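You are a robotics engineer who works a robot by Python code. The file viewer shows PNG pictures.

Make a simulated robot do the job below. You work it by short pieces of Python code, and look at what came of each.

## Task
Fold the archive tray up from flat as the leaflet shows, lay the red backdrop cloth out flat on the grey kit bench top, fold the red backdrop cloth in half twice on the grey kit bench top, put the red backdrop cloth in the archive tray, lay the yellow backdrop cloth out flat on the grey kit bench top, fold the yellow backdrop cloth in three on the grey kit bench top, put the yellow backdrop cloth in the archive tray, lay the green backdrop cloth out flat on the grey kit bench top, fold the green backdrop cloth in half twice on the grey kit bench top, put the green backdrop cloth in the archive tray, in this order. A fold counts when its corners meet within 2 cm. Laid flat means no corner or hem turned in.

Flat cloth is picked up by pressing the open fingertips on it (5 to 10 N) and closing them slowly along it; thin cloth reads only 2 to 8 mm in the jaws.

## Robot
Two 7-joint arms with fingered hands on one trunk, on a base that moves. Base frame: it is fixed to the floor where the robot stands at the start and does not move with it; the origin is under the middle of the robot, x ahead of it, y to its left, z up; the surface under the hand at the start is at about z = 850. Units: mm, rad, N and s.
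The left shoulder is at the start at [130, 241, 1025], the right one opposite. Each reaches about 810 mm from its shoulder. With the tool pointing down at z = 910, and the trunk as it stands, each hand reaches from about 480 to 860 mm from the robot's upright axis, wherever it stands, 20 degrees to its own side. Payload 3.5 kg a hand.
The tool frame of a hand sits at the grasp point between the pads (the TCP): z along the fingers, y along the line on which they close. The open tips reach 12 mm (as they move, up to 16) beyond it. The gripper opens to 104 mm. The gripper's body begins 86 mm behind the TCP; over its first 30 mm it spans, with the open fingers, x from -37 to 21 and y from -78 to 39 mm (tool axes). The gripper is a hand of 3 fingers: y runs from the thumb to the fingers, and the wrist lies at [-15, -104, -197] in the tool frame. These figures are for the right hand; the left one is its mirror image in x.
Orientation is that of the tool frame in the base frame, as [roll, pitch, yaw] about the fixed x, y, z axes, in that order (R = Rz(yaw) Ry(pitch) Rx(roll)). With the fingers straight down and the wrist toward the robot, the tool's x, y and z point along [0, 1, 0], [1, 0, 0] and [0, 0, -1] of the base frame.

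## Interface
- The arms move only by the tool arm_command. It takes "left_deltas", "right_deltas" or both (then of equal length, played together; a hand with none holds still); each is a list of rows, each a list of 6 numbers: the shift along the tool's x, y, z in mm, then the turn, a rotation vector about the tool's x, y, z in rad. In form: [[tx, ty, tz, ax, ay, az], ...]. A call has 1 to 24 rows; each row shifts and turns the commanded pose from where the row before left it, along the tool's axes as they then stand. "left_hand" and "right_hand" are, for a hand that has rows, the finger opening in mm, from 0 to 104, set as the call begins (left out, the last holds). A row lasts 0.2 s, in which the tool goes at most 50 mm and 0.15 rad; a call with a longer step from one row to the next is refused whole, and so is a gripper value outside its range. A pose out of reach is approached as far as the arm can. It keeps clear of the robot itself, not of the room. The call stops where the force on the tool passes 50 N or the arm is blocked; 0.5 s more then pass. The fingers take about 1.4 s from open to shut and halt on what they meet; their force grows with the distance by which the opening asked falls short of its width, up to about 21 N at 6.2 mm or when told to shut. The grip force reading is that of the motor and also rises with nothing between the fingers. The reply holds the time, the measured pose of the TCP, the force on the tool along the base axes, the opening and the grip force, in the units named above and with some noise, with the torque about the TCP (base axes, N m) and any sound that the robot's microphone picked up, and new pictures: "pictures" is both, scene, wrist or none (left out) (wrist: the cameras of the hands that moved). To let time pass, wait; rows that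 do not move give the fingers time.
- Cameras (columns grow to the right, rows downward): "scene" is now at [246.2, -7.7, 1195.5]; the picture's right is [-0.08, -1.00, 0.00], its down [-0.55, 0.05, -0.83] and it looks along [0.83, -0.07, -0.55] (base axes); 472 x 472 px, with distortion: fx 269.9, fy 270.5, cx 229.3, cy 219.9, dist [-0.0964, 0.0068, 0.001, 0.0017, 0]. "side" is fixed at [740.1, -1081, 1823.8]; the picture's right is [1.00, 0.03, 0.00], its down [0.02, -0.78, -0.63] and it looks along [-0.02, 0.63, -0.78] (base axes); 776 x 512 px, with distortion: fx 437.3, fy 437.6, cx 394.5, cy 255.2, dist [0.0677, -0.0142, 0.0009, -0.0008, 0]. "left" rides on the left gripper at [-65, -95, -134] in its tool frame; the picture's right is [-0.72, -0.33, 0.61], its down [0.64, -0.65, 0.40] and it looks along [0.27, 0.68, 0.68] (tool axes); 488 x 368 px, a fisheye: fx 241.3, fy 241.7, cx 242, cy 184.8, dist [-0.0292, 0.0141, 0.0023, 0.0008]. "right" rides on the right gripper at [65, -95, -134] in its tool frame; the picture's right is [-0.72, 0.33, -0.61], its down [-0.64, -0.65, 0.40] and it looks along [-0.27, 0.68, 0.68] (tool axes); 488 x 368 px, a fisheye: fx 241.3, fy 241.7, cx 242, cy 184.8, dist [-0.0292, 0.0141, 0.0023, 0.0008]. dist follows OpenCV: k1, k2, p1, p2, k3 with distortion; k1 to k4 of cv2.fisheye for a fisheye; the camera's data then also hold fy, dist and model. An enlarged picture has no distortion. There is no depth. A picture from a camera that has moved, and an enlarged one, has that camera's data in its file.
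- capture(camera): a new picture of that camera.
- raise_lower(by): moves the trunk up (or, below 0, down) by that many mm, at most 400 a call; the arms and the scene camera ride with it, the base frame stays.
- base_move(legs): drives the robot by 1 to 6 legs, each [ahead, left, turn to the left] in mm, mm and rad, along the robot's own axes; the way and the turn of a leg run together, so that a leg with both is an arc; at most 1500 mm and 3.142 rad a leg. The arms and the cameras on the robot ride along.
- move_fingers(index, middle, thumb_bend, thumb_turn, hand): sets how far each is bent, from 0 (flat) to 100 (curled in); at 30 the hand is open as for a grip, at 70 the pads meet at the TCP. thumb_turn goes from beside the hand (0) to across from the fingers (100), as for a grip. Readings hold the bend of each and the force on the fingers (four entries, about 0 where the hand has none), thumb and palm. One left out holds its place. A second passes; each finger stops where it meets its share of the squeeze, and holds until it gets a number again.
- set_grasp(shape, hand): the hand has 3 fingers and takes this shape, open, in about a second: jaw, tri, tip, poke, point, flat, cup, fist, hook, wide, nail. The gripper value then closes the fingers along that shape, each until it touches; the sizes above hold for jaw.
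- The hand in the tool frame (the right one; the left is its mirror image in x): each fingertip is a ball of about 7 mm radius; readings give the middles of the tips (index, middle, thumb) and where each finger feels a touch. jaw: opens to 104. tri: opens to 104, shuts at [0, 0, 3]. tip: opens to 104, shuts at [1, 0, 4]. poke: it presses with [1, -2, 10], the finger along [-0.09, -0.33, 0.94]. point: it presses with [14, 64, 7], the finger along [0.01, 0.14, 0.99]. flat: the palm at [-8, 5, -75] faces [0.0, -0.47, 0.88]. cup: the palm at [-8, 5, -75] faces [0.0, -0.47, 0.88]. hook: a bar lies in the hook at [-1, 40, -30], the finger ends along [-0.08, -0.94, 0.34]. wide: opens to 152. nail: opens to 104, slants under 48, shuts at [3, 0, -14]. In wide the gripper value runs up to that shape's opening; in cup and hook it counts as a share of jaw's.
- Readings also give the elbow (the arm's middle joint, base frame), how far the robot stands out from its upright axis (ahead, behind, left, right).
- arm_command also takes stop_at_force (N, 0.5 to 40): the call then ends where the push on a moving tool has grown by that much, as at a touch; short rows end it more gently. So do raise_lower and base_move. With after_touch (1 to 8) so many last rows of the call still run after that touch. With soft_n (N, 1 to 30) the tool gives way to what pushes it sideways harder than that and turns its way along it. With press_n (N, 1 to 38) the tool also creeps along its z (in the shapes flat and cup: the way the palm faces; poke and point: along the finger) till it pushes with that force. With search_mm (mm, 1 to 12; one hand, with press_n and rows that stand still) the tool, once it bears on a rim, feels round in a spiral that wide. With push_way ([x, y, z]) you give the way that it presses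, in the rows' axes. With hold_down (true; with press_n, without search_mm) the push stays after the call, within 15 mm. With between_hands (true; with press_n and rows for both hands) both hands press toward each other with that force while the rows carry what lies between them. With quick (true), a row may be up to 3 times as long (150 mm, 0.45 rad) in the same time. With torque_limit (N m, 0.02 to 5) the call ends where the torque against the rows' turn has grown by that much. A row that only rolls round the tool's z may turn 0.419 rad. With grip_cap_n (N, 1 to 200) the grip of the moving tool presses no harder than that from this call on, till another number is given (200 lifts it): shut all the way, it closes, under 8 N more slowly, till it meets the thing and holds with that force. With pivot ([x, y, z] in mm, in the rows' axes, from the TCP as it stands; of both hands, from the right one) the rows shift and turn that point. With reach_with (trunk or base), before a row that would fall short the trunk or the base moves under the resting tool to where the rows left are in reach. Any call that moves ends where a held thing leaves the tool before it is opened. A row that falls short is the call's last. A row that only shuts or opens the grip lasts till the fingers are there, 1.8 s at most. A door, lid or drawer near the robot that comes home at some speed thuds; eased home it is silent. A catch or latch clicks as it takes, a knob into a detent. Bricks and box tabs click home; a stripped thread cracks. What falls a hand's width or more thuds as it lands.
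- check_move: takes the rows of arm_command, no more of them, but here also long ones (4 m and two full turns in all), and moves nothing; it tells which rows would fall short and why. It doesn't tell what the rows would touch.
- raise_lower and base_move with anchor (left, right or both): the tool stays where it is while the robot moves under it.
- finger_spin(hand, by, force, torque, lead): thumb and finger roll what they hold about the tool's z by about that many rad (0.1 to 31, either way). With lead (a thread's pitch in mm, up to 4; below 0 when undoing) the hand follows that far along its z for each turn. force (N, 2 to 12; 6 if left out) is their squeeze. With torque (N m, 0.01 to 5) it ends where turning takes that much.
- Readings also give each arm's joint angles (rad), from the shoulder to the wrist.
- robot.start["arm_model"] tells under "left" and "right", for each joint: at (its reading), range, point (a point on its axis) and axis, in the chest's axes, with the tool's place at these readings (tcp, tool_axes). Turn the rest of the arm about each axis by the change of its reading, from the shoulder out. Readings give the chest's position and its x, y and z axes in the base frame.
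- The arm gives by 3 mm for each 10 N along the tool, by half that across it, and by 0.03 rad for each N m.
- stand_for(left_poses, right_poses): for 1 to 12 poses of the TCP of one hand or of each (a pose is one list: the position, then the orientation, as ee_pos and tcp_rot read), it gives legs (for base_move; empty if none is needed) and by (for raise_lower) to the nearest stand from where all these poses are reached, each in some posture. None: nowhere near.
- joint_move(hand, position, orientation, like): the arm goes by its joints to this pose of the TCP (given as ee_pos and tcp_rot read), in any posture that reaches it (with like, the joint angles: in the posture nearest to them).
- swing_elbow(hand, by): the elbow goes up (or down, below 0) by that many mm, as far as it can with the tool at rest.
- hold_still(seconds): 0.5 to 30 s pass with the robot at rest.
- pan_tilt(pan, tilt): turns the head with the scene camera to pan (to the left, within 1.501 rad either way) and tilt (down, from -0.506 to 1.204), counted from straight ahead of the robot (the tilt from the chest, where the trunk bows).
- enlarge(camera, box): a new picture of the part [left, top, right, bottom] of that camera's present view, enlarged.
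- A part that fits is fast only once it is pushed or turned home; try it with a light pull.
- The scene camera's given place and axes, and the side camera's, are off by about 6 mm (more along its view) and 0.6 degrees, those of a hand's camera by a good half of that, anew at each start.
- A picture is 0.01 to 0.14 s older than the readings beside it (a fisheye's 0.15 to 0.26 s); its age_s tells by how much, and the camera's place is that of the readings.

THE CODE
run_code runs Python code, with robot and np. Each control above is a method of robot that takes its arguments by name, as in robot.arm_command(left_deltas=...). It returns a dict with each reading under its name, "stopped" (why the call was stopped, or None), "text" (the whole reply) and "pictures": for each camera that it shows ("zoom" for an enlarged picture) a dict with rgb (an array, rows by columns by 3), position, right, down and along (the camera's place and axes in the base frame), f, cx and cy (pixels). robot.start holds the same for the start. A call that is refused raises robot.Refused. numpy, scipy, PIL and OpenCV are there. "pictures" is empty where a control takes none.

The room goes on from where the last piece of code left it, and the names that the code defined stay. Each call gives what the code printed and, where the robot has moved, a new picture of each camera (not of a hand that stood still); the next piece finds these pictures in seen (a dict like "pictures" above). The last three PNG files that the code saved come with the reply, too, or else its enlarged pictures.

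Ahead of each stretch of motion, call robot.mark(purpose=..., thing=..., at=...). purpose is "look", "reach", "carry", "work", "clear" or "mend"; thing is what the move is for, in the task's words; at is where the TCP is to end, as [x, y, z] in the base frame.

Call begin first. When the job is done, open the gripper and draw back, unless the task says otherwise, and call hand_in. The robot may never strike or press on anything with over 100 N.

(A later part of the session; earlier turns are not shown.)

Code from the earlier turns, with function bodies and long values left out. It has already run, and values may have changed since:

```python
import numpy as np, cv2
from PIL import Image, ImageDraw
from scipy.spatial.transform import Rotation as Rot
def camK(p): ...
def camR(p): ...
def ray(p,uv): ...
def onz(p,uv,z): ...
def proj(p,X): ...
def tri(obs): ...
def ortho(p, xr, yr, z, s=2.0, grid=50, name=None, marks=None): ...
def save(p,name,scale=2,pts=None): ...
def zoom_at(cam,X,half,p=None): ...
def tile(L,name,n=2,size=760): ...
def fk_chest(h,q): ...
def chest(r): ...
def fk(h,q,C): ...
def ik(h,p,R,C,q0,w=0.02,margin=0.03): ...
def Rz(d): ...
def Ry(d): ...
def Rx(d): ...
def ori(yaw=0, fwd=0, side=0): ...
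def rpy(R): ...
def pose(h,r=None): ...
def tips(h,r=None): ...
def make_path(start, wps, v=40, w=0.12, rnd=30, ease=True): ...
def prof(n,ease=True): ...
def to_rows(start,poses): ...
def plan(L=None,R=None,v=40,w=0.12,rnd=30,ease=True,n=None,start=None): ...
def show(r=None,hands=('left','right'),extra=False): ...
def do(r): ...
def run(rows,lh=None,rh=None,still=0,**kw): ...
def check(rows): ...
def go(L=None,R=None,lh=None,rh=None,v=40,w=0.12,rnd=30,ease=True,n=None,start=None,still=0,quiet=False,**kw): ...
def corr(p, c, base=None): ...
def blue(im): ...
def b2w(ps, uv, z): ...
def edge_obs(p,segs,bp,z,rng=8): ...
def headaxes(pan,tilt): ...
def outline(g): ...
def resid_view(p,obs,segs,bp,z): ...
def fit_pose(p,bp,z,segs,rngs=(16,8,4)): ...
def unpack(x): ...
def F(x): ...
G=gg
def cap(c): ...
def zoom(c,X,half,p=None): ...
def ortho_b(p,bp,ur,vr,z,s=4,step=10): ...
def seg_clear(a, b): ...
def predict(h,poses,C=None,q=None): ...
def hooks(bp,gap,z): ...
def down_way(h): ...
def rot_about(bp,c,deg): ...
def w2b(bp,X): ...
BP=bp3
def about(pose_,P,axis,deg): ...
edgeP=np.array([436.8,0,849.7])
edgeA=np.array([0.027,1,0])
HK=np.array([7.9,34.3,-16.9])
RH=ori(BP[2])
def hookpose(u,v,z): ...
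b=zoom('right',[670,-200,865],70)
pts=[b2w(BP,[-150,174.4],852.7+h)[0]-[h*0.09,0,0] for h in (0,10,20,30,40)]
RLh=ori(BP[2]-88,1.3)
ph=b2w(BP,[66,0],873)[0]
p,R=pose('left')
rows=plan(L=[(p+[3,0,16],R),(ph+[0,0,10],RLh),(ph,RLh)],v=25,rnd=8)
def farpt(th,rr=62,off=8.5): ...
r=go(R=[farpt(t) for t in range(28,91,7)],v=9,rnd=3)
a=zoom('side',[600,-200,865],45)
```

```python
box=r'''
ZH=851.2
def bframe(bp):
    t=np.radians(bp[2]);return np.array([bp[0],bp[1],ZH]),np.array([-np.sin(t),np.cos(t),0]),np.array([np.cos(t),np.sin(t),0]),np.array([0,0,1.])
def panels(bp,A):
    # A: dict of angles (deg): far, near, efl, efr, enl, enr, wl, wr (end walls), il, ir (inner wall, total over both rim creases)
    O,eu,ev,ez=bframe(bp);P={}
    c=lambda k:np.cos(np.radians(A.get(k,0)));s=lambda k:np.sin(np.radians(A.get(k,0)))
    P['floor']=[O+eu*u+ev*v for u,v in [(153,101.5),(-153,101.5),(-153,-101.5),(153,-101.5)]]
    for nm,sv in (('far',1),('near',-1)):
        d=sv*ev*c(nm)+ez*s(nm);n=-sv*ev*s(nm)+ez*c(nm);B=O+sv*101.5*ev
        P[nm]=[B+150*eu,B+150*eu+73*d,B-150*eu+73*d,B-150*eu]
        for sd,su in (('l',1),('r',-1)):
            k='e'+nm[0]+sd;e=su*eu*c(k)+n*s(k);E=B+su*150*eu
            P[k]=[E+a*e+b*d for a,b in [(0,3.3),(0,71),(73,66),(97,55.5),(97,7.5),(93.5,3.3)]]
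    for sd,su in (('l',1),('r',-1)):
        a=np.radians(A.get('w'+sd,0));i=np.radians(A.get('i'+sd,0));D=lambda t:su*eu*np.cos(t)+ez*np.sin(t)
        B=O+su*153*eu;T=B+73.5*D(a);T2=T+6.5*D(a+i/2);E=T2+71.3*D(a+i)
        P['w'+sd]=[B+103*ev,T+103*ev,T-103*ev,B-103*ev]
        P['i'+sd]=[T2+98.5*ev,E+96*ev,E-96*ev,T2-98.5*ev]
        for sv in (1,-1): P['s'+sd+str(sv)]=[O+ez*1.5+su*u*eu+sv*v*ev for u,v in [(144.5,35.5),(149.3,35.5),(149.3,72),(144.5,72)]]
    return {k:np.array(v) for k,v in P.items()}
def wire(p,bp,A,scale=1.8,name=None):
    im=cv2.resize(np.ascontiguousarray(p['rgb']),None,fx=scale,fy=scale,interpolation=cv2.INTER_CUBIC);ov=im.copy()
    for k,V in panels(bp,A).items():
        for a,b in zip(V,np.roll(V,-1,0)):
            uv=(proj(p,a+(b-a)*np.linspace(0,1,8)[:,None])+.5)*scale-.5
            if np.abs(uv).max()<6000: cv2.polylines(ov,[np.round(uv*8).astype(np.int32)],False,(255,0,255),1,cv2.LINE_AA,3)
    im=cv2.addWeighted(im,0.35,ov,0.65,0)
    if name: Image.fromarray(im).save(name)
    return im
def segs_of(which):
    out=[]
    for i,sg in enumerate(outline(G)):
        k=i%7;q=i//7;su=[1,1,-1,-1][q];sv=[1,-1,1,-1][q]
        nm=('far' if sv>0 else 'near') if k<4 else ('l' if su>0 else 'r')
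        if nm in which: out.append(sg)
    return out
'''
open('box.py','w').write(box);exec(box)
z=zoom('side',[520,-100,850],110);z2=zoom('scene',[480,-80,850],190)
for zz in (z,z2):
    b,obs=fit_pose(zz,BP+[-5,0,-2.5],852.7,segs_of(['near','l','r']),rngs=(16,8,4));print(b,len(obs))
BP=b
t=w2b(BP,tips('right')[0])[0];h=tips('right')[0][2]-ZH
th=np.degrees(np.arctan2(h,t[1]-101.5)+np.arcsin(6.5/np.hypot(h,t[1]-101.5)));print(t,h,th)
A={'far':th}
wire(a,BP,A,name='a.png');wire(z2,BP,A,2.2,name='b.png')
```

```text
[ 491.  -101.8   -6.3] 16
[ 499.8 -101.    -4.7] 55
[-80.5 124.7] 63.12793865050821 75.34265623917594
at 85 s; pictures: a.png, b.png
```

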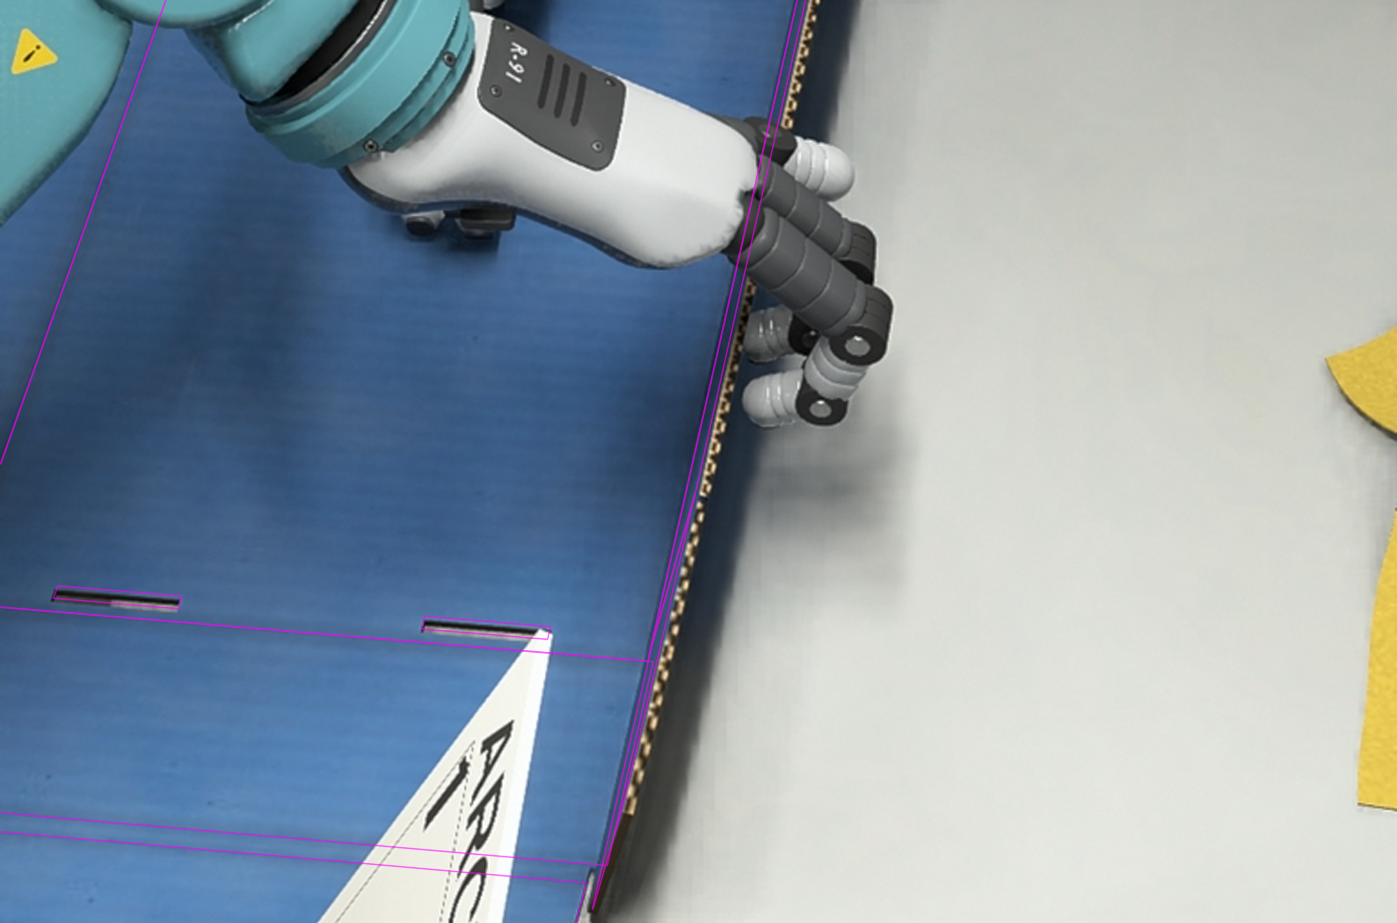

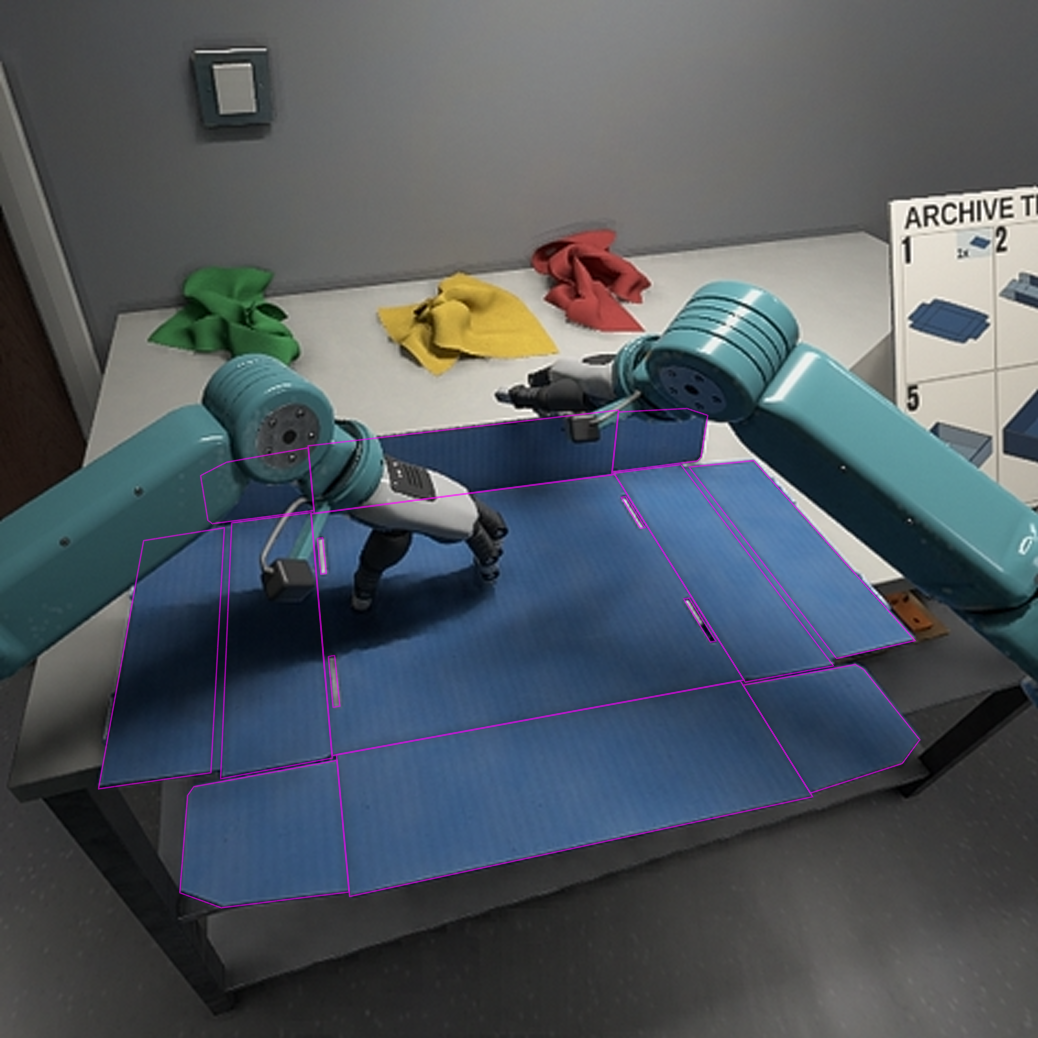

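```python
robot.mark(purpose='work',thing='archive tray',at=[550,-160,894])
p,R=pose('left')
rows=to_rows((p,R),[(p,R@Rot.from_rotvec([np.radians(0.6*k),0,0]).as_matrix()) for k in (1,2,3)]+[(p,R@Rot.from_rotvec([np.radians(1.8),0,0]).as_matrix())]*2)
print((R@Rot.from_rotvec([np.radians(1.8),0,0]).as_matrix())[:,1]*100)
r=run({'left':rows},press_n=32,hold_down=True);show(hands=['left'])
def farpt(th,u,yaw,rr=61,off=7.0):
    t=np.radians(th);Rr=ori(BP[2]+yaw)
    return b2w(BP,[u,101.5+rr*np.cos(t)+off*np.sin(t)],ZH+rr*np.sin(t)-off*np.cos(t))[0]-Rr@HK,Rr
r=go(R=[farpt(77,-50,14),farpt(85,-28,25),farpt(95,-25,25),farpt(105,-25,25),farpt(115,-25,25)],v=11,w=0.07,rnd=3)
def wall_angle(X,sv=1,off=6.5):
    t=w2b(BP,X)[0];h=X[2]-ZH;d=sv*t[1]-101.5
    return np.degrees(np.arctan2(h,d)+np.arcsin(off/np.hypot(h,d)))
z2=zoom('scene',[480,-80,850],190);BP,obs=fit_pose(z2,BP,852.7,segs_of(['near','l','r']),rngs=(16,8,4));print(BP,wall_angle(tips('right')[0]))
r=go(R=[farpt(105,-25,25),farpt(97,-25,25)],v=11,rnd=3);print(wall_angle(tips('right')[0]))
a=zoom('side',[580,-200,865],45);wire(a,BP,{'far':90},name='a.png')
```

```text
[  -1.7 -100.    -1.1]
t 86.1 stopped: None base [45.0, 90.2, 0.005]
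  left [511.  -37.3 863.2] z [ 0. -0. -1.] y [-0. -1.  0.] F [-3.1, 3.3, 32.6] w 88.9 g 0.0 ff [0.1, 18.3, 0.1, 0.1, 14.2, 0.0]
   left_mean force : [-2.91, 3.25, 32.32]
   left_still pressing with : 32
   left_touch : [None, [8.0, 53.6, 10.7], [-3.8, -61.0, 9.1]]
   right_mean force : [3.74, -1.8, -2.32]
   right_touch : [[7.3, 28.2, -17.0], None, None]
   left joints allow a turn about the tool's z of : [0.873, -2.094]
t 88.8 stopped: None base [45.0, 90.2, 0.005]
  right [ 550.7 -153.2  896. ] z [ 0.  0. -1.] y [0.9 0.3 0. ] F [5.0, -1.7, -0.5] w 40.0 g 0.0 ff [4.9, 0.1, 0.0, 0.1, 0.0, 0.0]
   left_still pressing with : 32
   left_touch : [None, [8.0, 55.0, 10.2], [-2.9, -60.4, 9.0]]
   right_touch : [[11.6, 29.7, -9.4], None, None]
   right joints allow a turn about the tool's z of : [2.269, -3.491]
[ 499.7 -101.    -4.8] 113.0737536039749
t 89.7 stopped: None base [45.0, 90.3, 0.005]
  right [ 569.3 -150.9  892.3] z [ 0. -0. -1.] y [ 0.9  0.3 -0. ] F [3.9, 0.1, 2.1] w 39.4 g 0.0 ff [2.9, 0.1, 0.0, 0.0, 0.0, 0.0]
   left_still pressing with : 32
   left_touch : [None, [8.6, 53.7, 11.6], [-3.4, -59.1, 8.6]]
   right_touch : [[11.6, 27.7, -11.0], None, None]
   right joints allow a turn about the tool's z of : [1.047, -3.316]
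98.72958010907432
at 90 s; pictures: scene, right, side, a.png
```

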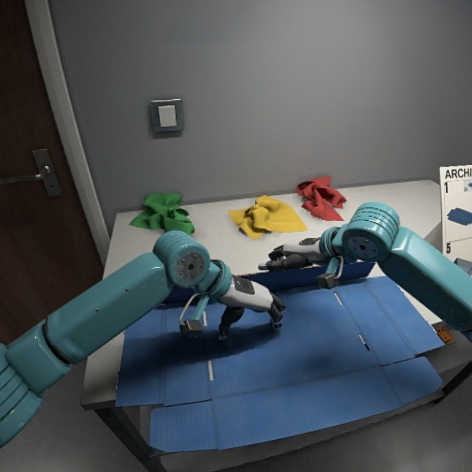

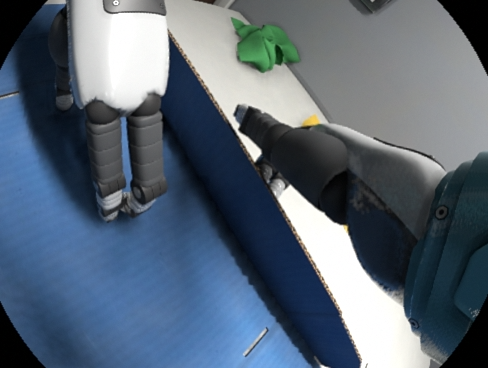

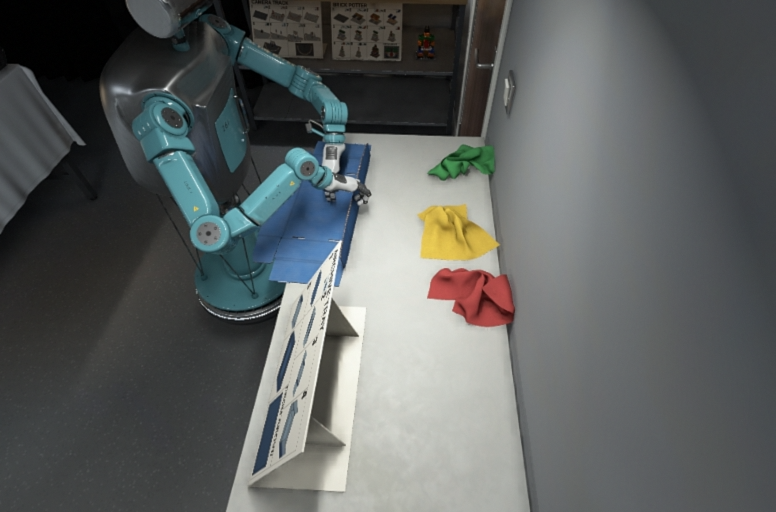

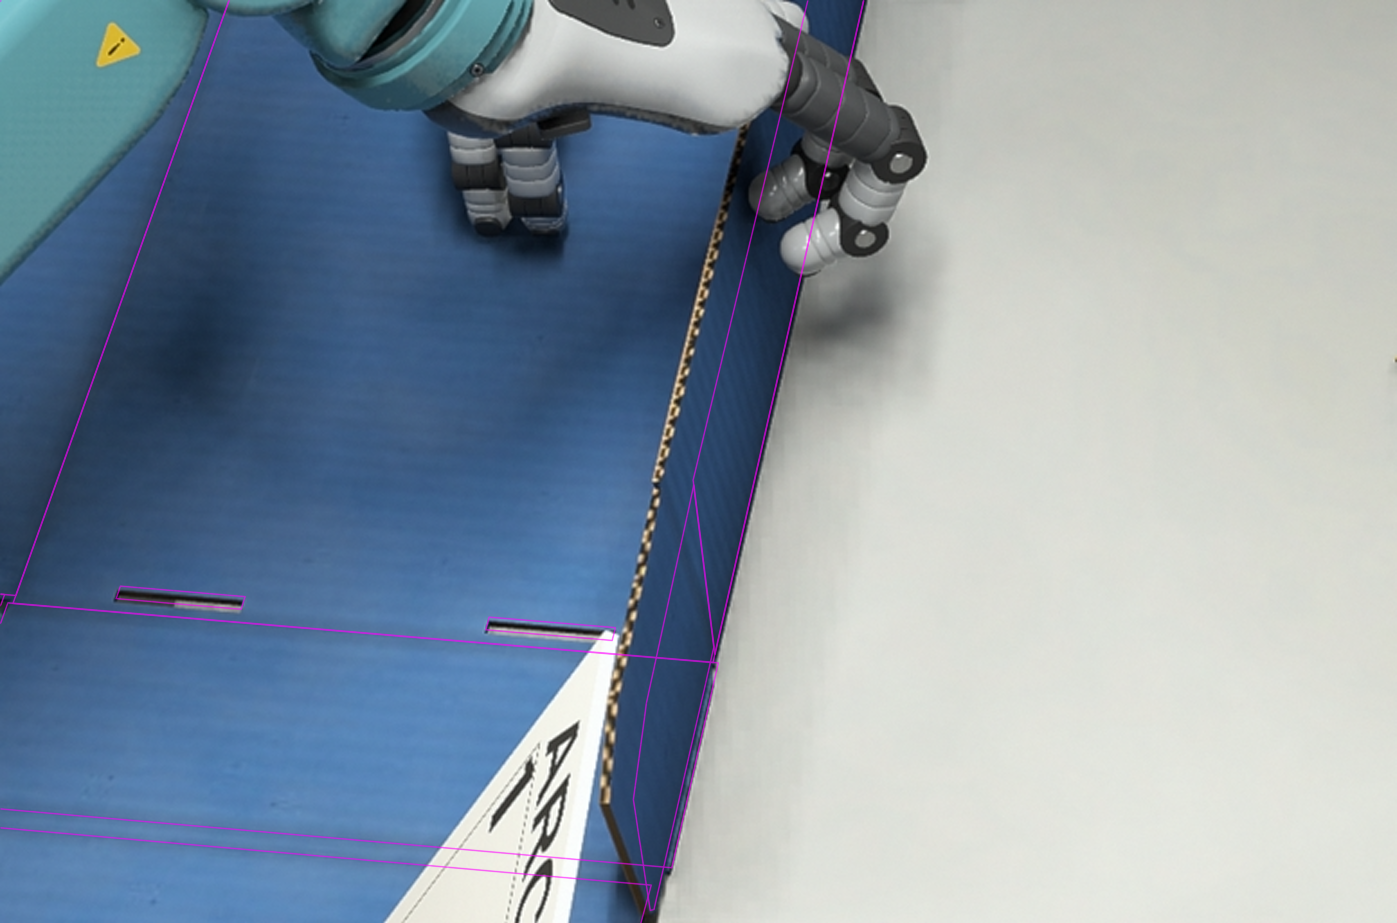

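```python
r=go(R=[farpt(90,-25,25),farpt(83,-25,25)],v=8,rnd=3,still=3);print(wall_angle(tips('right')[0]))
a=zoom('side',[580,-200,865],45);wire(a,BP,{'far':85},name='a.png')
```

```text
t 91.4 stopped: None base [45.0, 90.2, 0.005]
  right [ 582.6 -156.1  893.2] z [-0.  0. -1.] y [ 0.9  0.3 -0. ] F [2.0, 1.1, 0.0] w 39.8 g 0.0 ff [2.3, 0.0, 0.1, 0.0, 0.1, 0.1]
   left_mean force : [-2.31, 1.49, 30.96]
   left_still pressing with : 32
   left_touch : [None, [8.2, 53.5, 12.0], [-3.0, -60.5, 9.5]]
   right_mean force : [2.98, 0.68, 0.2]
   right_touch : [[11.2, 29.2, -17.2], None, None]
   right joints allow a turn about the tool's z of : [1.047, -3.142]
84.36119814650586
at 91 s; pictures: scene, right, side, a.png
```

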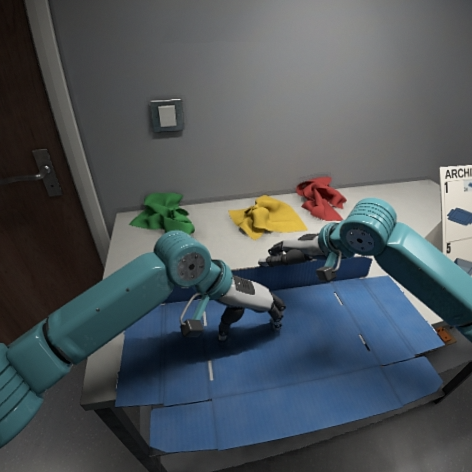

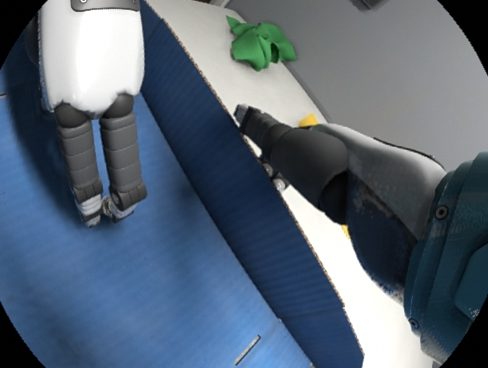

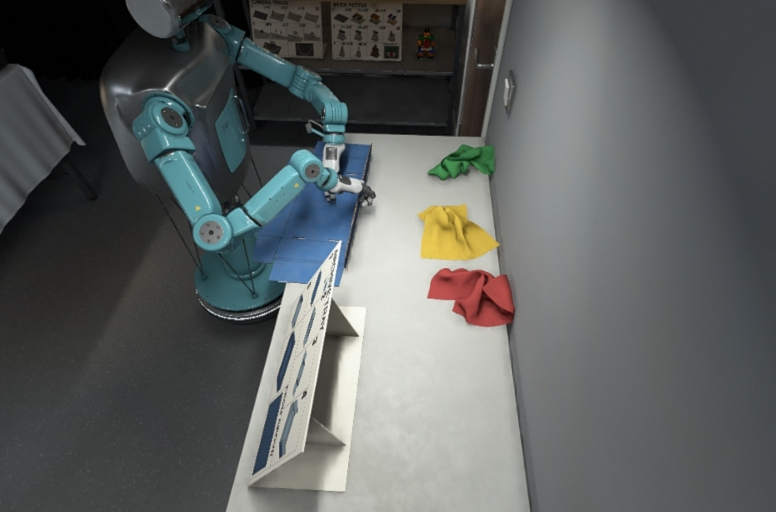

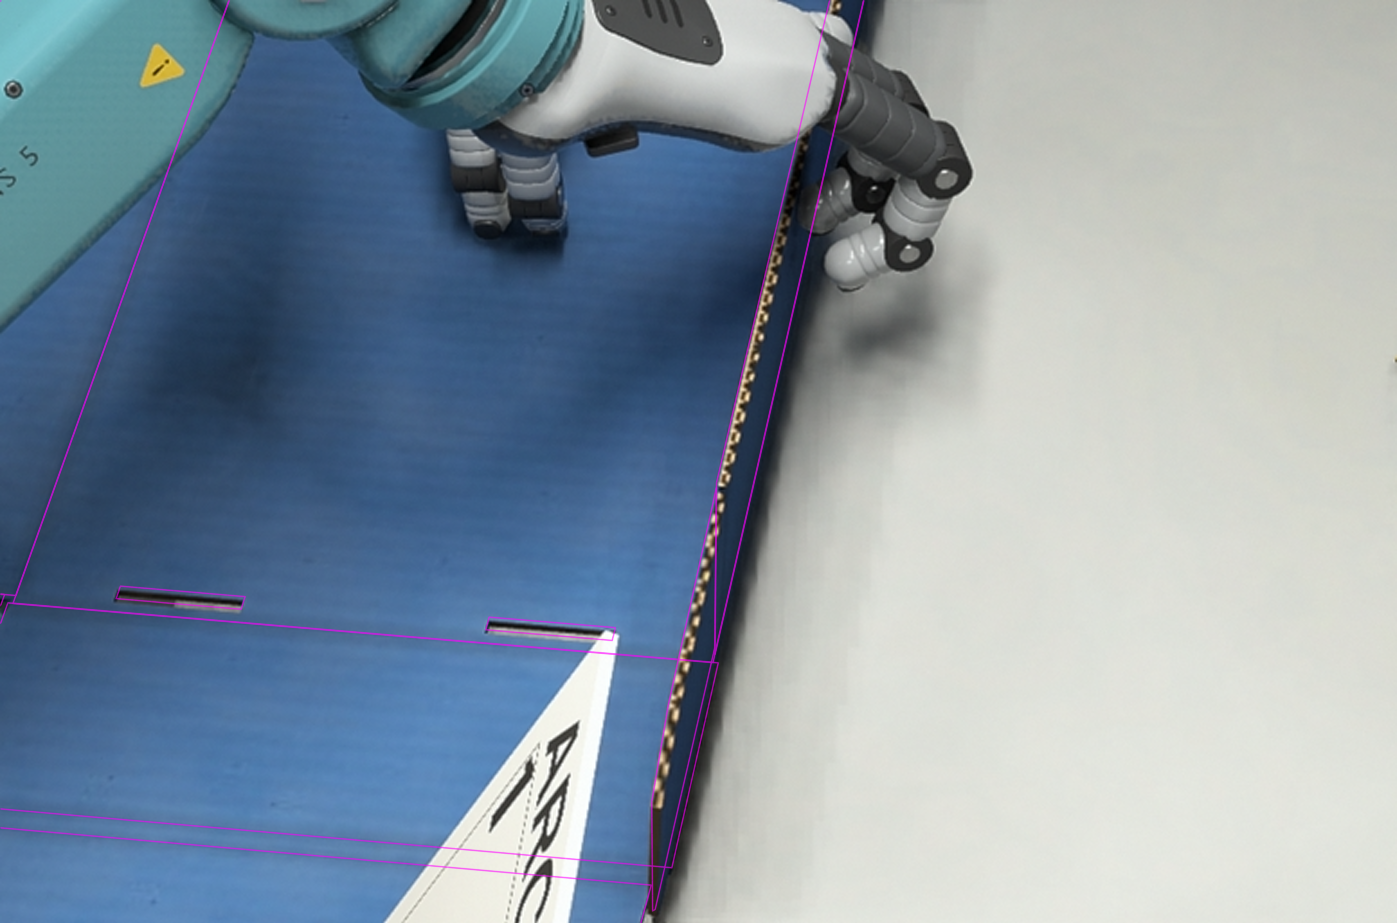

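```python
r=go(R=[farpt(95,-45,25),farpt(110,-62,25),farpt(125,-65,25),farpt(140,-65,25,60,8),farpt(155,-65,25,60,10)],v=13,rnd=3,still=3);print(wall_angle(tips('right')[0],off=8.5),wall_angle(tips('right')[1],off=8.5))
a=zoom('side',[560,-200,865],45);wire(a,BP,{'far':155},name='a.png')
```

```text
t 94.3 stopped: None base [45.0, 90.2, 0.005]
  right [ 522.7 -189.7  878.5] z [ 0.  0. -1.] y [0.9 0.3 0. ] F [17.3, 1.3, 13.6] w 39.7 g 0.1 ff [21.5, 0.2, 0.1, 0.0, 0.0, 0.0]
   left_mean force : [-3.2, 1.33, 31.73]
   left_still pressing with : 32
   left_touch : [None, [7.8, 54.1, 12.5], [-3.0, -59.9, 8.5]]
   right_mean force : [15.59, -0.45, 14.52]
   right_touch : [[10.8, 31.2, -9.4], None, None]
   right joints allow a turn about the tool's z of : [1.047, -3.491]
141.4534206449758 141.23272812539687
at 94 s; pictures: scene, right, side, a.png
```

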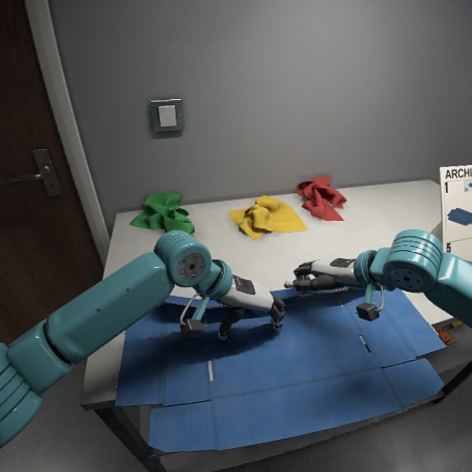

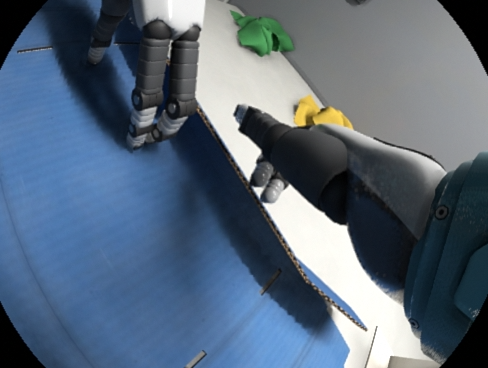

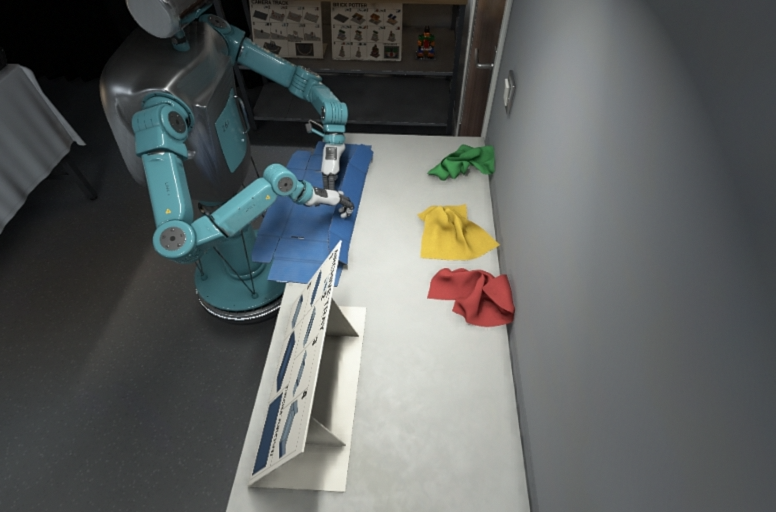

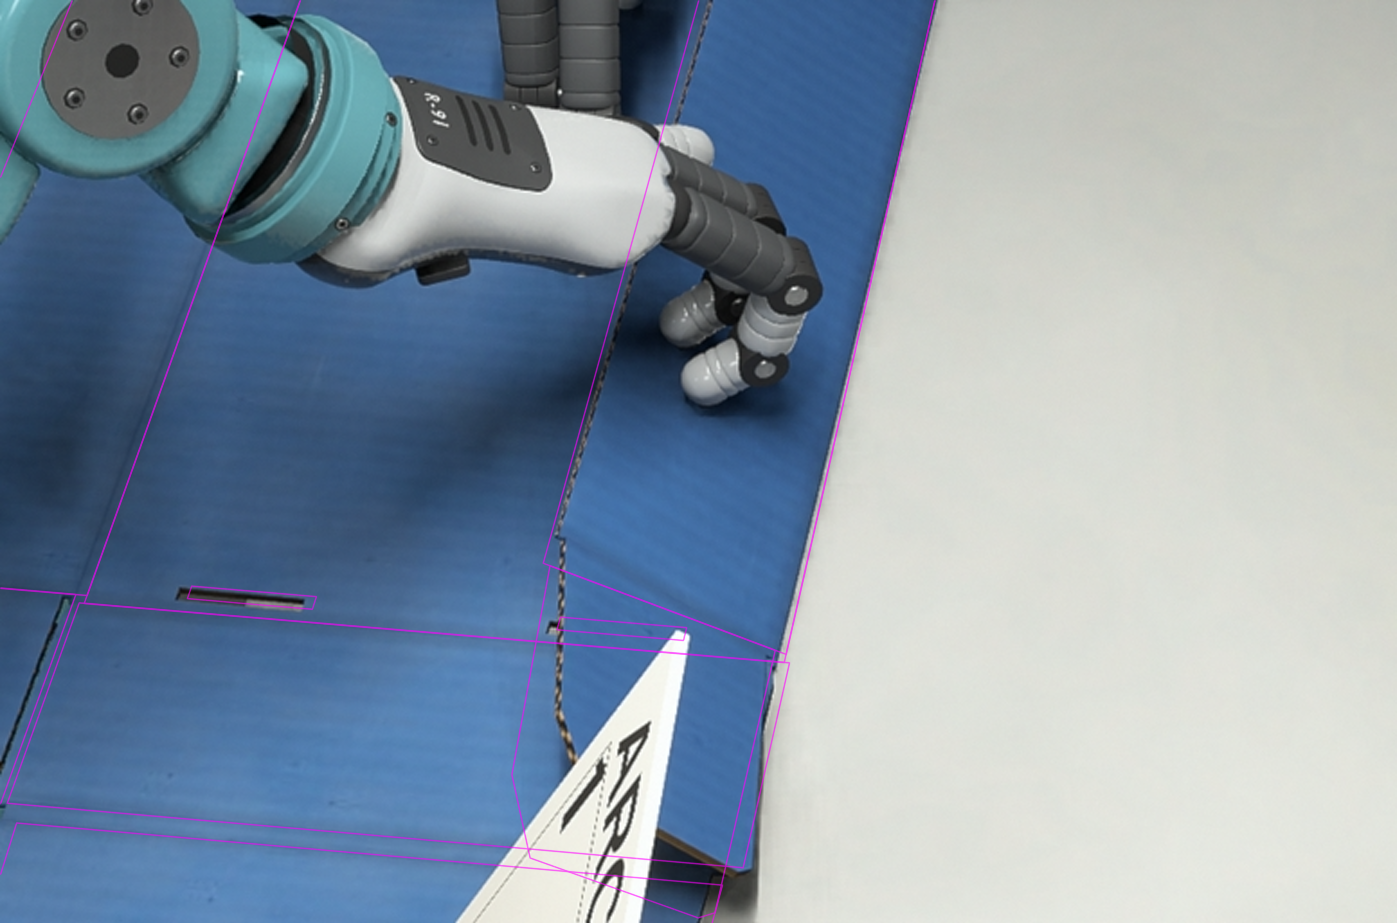

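```python
p,R=pose('right');st={'right':farpt(155,-65,25,60,10)}
r=go(R=[farpt(140,-65,25,60,8),farpt(120,-65,20),farpt(100,-65,15),farpt(85,-65,10)],v=15,rnd=3,start=st,still=3);print(wall_angle(tips('right')[0]))
r=go(R=[farpt(70,-65,10)],v=8,still=3);print(wall_angle(tips('right')[0]))
z2=zoom('scene',[480,-80,850],190);BP,obs=fit_pose(z2,BP,852.7,segs_of(['near','l','r']),rngs=(16,8,4));print(BP,wall_angle(tips('right')[0]))
a=zoom('side',[580,-200,865],45);wire(a,BP,{'far':70},name='a.png')
```

```text
t 97.5 stopped: None base [45.0, 90.2, 0.005]
  right [ 575.  -186.2  893. ] z [ 0.  0. -1.] y [1.  0.1 0. ] F [0.7, 0.0, -0.2] w 39.9 g 0.0 ff [1.3, 0.0, 0.1, 0.1, 0.0, 0.0]
   left_mean force : [-3.46, 0.85, 30.61]
   left_still pressing with : 32
   left_touch : [None, [7.8, 53.5, 12.2], [-2.6, -59.9, 8.9]]
   right_mean force : [0.71, 0.01, 0.0]
   right_touch : [[9.6, 26.8, -17.5], None, None]
   right joints allow a turn about the tool's z of : [0.873, -3.316]
85.45454486741795
t 98.6 stopped: None base [45.0, 90.2, 0.005]
  right [ 590.1 -188.1  888.8] z [ 0.  0. -1.] y [1.  0.1 0. ] F [0.2, -0.1, 0.5] w 39.7 g 0.1 ff [0.1, 0.1, 0.1, 0.0, 0.0, 0.1]
   left_mean force : [-2.57, 1.78, 30.99]
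   left_still pressing with : 32
   left_touch : [None, [7.7, 54.1, 12.0], [-3.0, -58.5, 8.9]]
   right_mean force : [0.5, 0.5, 0.25]
   right joints allow a turn about the tool's z of : [0.873, -3.316]
70.34951575665114
[ 498.  -101.2   -5.3] 68.41294970918077
at 99 s; pictures: scene, right, side, a.png
```

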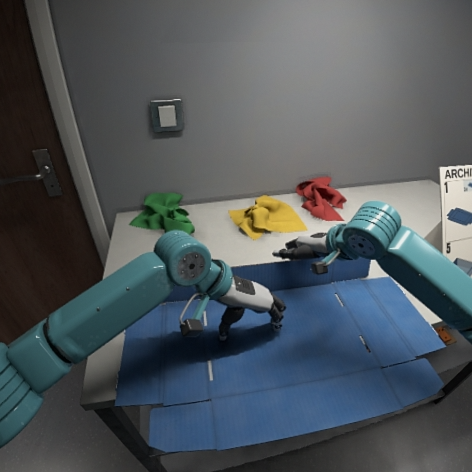

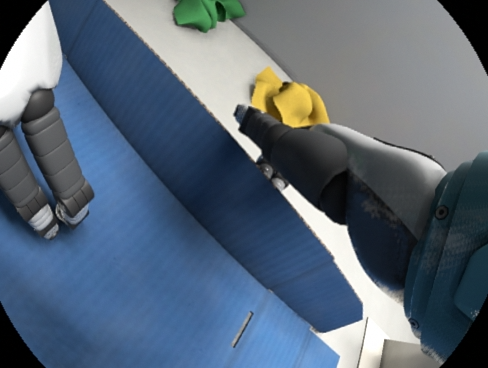

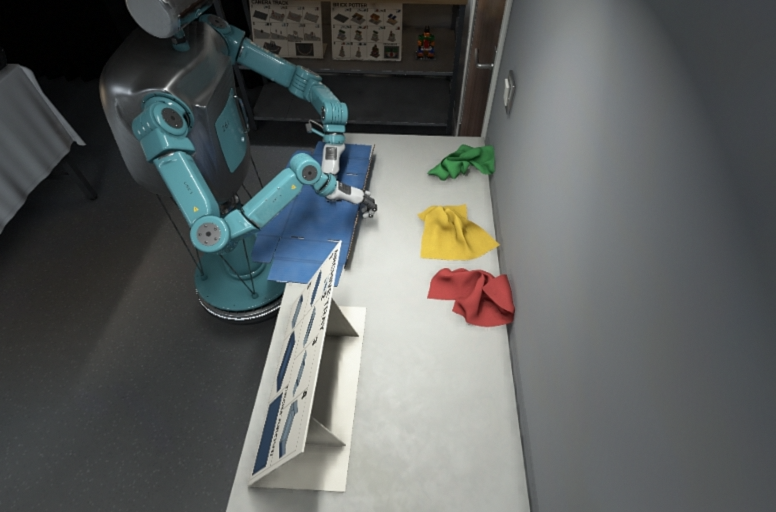

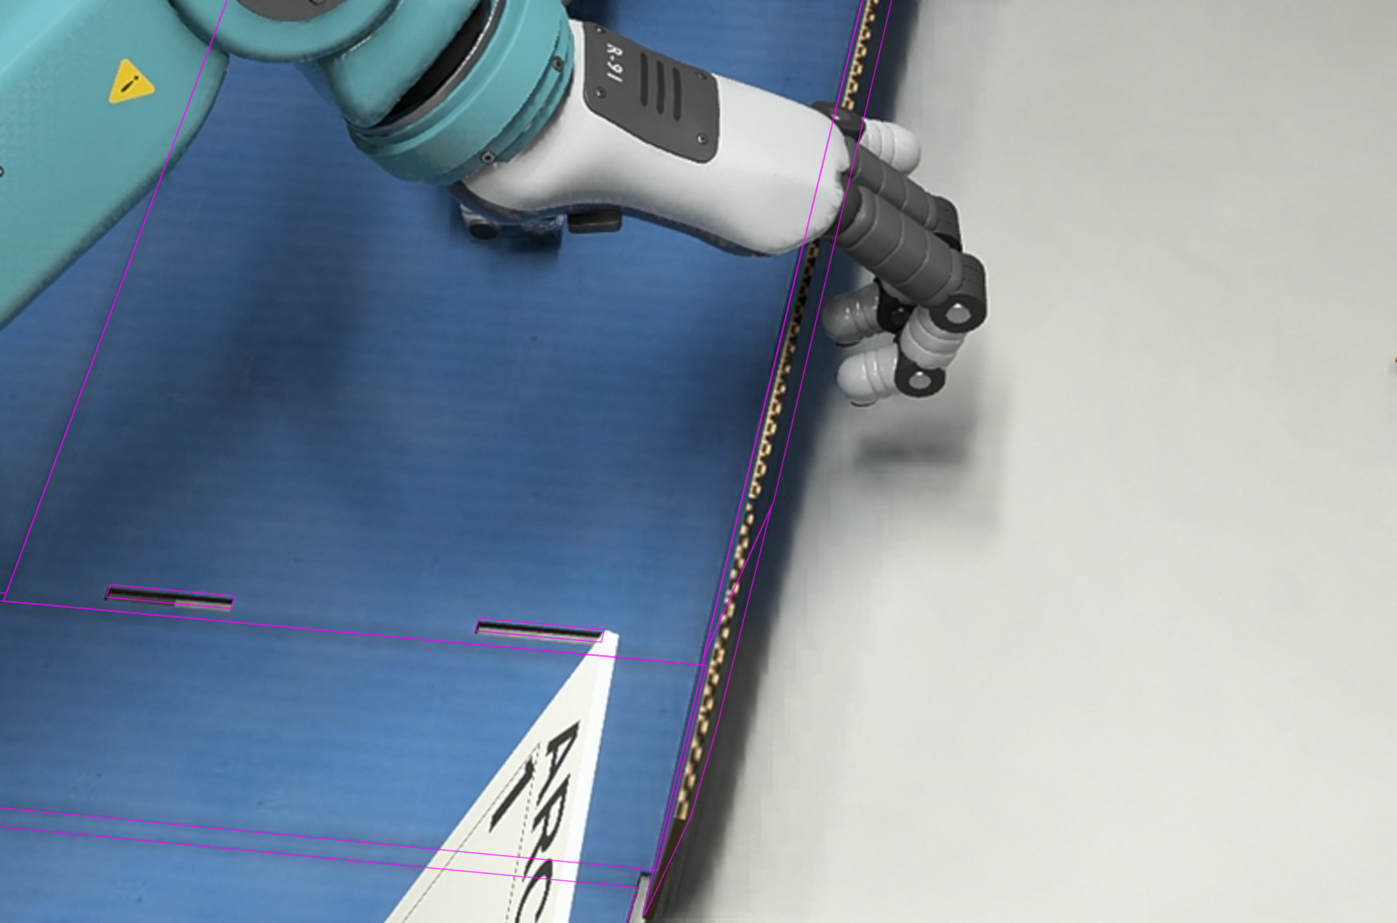

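```python
def orib(yaw,lean=0,fwd=0): return Rz(BP[2])@Ry(-lean)@ori(yaw,fwd)
def bpt(u,v,h): return b2w(BP,[u,v],ZH+h)[0]
def at(X,Rr,tip): return np.array(X)-Rr@np.array(tip,float),Rr
FM=np.array([-11,59,3.8]);FI=np.array([5.7,58.5,3.1]);FC=(FM+FI)/2;THR=np.array([0,-58.7,2.5])
def nearpt(th,u,lean,yaw=80,rr=58,off=8.5,tip=FM):
    t=np.radians(th);return at(bpt(u,-(101.5+rr*np.cos(t)+off*np.sin(t)),rr*np.sin(t)-off*np.cos(t)),orib(yaw,lean),tip)
seq=[(np.array([560,-220,960.]),ori(20)),(np.array([380,-230,960.]),orib(60,25)),at(bpt(-25,-200,-5),orib(85,55),FM),nearpt(0,-25,55,85,off=20),nearpt(45,-25,45,85),nearpt(90,-25,20,85),nearpt(136,-25,0,85)]
predict('right',seq)
print(robot.check_move(right_deltas=to_rows(pose('right'),seq))['text'])
```

```text
right [ 560. -220.  960.] err 0.0 0.0 q [0.81, 0.99, -0.34, 2.0, 1.1, -1.46, 0.25] elbow [ 252.2 -393.1 1026.8] wrist [ 467.  -269.9 1157.2] leaflet 236
right [ 380. -230.  960.] err 13.0 0.073 q [0.03, 0.48, 0.85, 2.48, 1.5, -1.77, -0.8] elbow [ 109.2 -305.7  892.7] wrist [ 269.3 -340.5 1119.6] leaflet 259
right [ 278.9 -164.2  835.2] err 8.2 0.045 q [-0.68, -0.37, 0.83, 2.48, 1.59, -1.47, -2.57] elbow [-79.7 -57.8 946.2] wrist [ 109.1 -264.3  938.2] leaflet 355
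right [ 319.3 -167.9  820.2] err 1.0 0.005 q [-0.56, -0.33, 0.76, 2.48, 1.4, -1.44, -2.44] elbow [-52.8 -69.6 918.1] wrist [ 152.  -259.4  936.5] leaflet 334
right [ 328.5 -168.8  877.5] err 28.2 0.154 q [-0.42, -0.01, 0.82, 2.48, 1.53, -1.56, -1.99] elbow [ -25.1 -166.1  888.2] wrist [ 196.2 -308.7  983.2] leaflet 301
right [ 364.5 -172.1  907.3] err 12.2 0.068 q [0.07, 0.46, 0.52, 2.48, 1.41, -1.89, -1.01] elbow [ 123.4 -293.   884.8] wrist [ 313.7 -288.6 1089.8] leaflet 294
right [ 409.  -176.2  901.4] err 0.0 0.0 q [0.36, 0.58, 0.21, 2.2, 1.42, -1.98, -0.74] elbow [ 200.3 -317.9  911.4] wrist [ 405.1 -281.6 1098.7] leaflet 256
right hand would fall short: row 2, 3, 4, 5, 6 (row 2: joint 4 at its end (1 is at the shoulder); short by 43.0 mm and 0.175 rad; another posture of the arm reaches the last pose; with reach_with the robot looks for a place from which the rows are in reach)
right fingertips at the last pose, as now bent (base frame): [[406.0, -141.0, 919.0], [424.0, -141.0, 913.0], [369.0, -118.0, 944.0]]
at 99 s; pictures: scene, side
```

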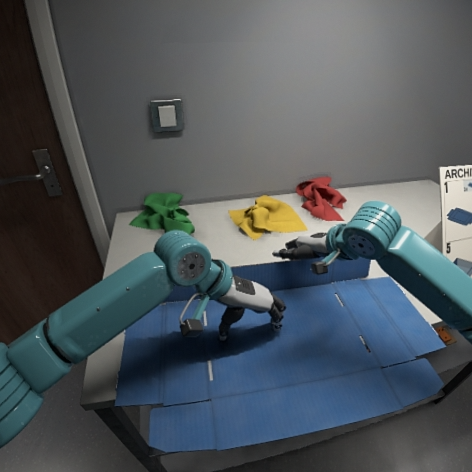

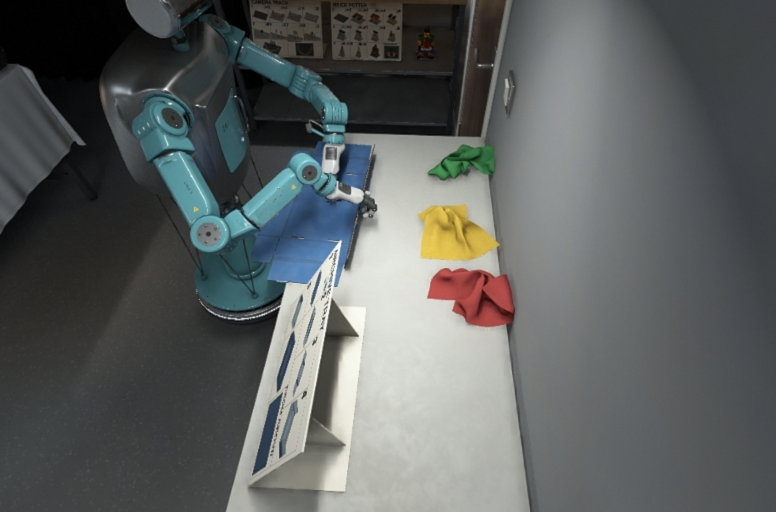

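```python
def flappt(al,i,v,lean,yaw=88,rho=45,off=9,su=-1,fwd=0,tip=FM):
    a=np.radians(al);D=lambda t:np.array([np.cos(t),np.sin(t)]);ii=np.radians(i)
    P=73.5*D(a)+6.5*D(a+ii/2)+rho*D(a+ii)+off*D(a+ii-np.pi/2)
    return at(bpt(su*(153+P[0]),v,P[1]),orib(yaw,lean,fwd),tip)
seq2=[at(bpt(-278,-125,-22),orib(85,55),FM),flappt(0,0,-85,55,85,off=20),flappt(45,0,-80,40,85),flappt(90,0,-50,10,85),flappt(90,90,-10,0,88),(bpt(-156,0,25),orib(90))]
far_ear=[at(bpt(-222,135,50),orib(20),FC),at(bpt(-105,55,50),orib(70),FC)]
pl_=pose('left')
S_=seq[2:]+seq2[:1]+seq2[2:]+far_ear[:1]
print(robot.stand_for(right_poses=[p.tolist()+rpy(R) for p,R in S_],left_poses=[pl_[0].tolist()+rpy(pl_[1])])['text'])
def chest_at(bx,by,z,hd=0.005):
    x=np.interp(z,[1031,1154,1215,1299],[111.5,62.4,44.6,23.8]);t=np.interp(z,[1031,1154,1215,1299],[18,9.8,6.9,3.7])
    return np.array([bx+x,by,z]),Rz(np.degrees(hd))@Ry(t)
Cn=chest_at(-15,35,1234)
q=predict('right',seq,Cn);q=predict('right',seq2,Cn,q);predict('right',far_ear,Cn);predict('left',[pl_],Cn)
```

```text
legs: [[75.0, -75.0, 0.0], [0.0, 0.0, -0.262]]
by: 100.0
right [ 560. -220.  960.] err 0.0 0.0 q [0.86, 0.7, -0.58, 1.67, 0.85, -1.3, 0.19] elbow [ 227.8 -387.6 1072.1] wrist [ 467.  -269.9 1157.2] leaflet 236
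right [ 380. -230.  960.] err 0.0 0.0 q [0.53, 1.58, -0.92, 2.42, 0.57, -0.41, 0.29] elbow [  72.2 -507.  1219.6] wrist [ 252.7 -316.7 1122.2] leaflet 272
right [ 278.9 -164.2  835.2] err 0.1 0.001 q [0.0, 1.23, -1.19, 2.3, -1.2, -0.62, 0.68] elbow [  44.4 -480.2 1104.4] wrist [ 111.9 -254.5  953.4] leaflet 358
right [ 319.3 -167.9  820.2] err 0.0 0.0 q [0.1, 1.17, -1.16, 2.19, -1.12, -0.52, 0.69] elbow [  57.3 -473.1 1090.4] wrist [ 152.1 -258.3  938.2] leaflet 335
right [ 328.5 -168.8  877.5] err 0.0 0.0 q [0.39, 1.34, -1.25, 2.42, -0.44, -0.51, 0.34] elbow [  82.7 -492.4 1142. ] wrist [ 184.1 -261.3 1021.1] leaflet 331
right [ 364.5 -172.1  907.3] err 0.1 0.001 q [0.83, 1.29, -1.19, 2.3, 1.08, -0.64, -0.48] elbow [ 127.  -487.6 1157.1] wrist [ 293.  -271.2 1094.6] leaflet 313
right [ 409.  -176.2  901.4] err 0.0 0.0 q [0.96, 1.05, -1.11, 1.87, 1.63, -1.0, -0.77] elbow [ 186.  -453.2 1128. ] wrist [ 405.1 -281.6 1098.7] leaflet 256
right [ 330.4 -423.   818.2] err 0.0 0.0 q [0.48, 1.54, -1.57, 1.62, 0.84, 0.8, -0.9] elbow [  61.2 -505.9 1196.7] wrist [ 163.1 -513.2  936.2] leaflet 139
right [ 370.2 -426.7  820.2] err 0.0 0.0 q [0.56, 1.49, -1.53, 1.54, 0.74, 0.74, -0.76] elbow [  71.4 -503.6 1184.8] wrist [ 202.9 -517.   938.1] leaflet 103
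right [ 375.5 -396.8  925.8] err 0.0 0.0 q [0.17, 1.84, -0.9, 1.93, 0.4, 0.45, -0.08] elbow [  61.5 -501.8 1292.4] wrist [ 244.  -490.5 1080.6] leaflet 131
right [ 411.6 -314.   977.1] err 0.0 0.0 q [-0.55, 2.5, -0.26, 1.86, 0.59, 0.67, 0.58] elbow [ 214.2 -392.  1401.1] wrist [ 373.6 -416.4 1172.4] leaflet 189
right [ 460.2 -260.4  942.1] err 0.0 0.0 q [-0.89, 2.54, 0.12, 1.55, 0.29, 0.76, 1.05] elbow [ 271.7 -373.3 1344.4] wrist [ 461.9 -366.  1139.3] leaflet 176
right [ 483.7 -256.6  876.2] err 7.2 0.029 q [-1.12, 2.54, 0.25, 1.38, 0.25, 0.73, 1.01] elbow [ 293.6 -370.  1289.9] wrist [ 478.5 -359.8 1080.2] leaflet 149
right [ 554.5 -347.1  904.7] err 0.0 0.0 q [0.68, 0.86, -0.45, 1.47, 0.99, -1.09, -0.04] elbow [ 181.4 -424.9 1072.9] wrist [ 457.3 -388.2 1101.9] leaflet 112
right [ 515.6 -262.8  904.7] err 0.0 0.0 q [0.77, 0.74, -0.47, 1.38, 1.39, -1.37, -0.92] elbow [ 209.4 -399.4 1066.2] wrist [ 484.6 -363.6 1101.9] leaflet 150
left [509.3 -40.4 863.2] err 0.0 0.0 q [1.13, -0.03, -1.09, 0.85, 1.37, -1.11, -0.98] elbow [ 307.2  241.9 1086.4] wrist [ 524.3   67.6 1058.5] leaflet 437
at 99 s; pictures: scene, side
```

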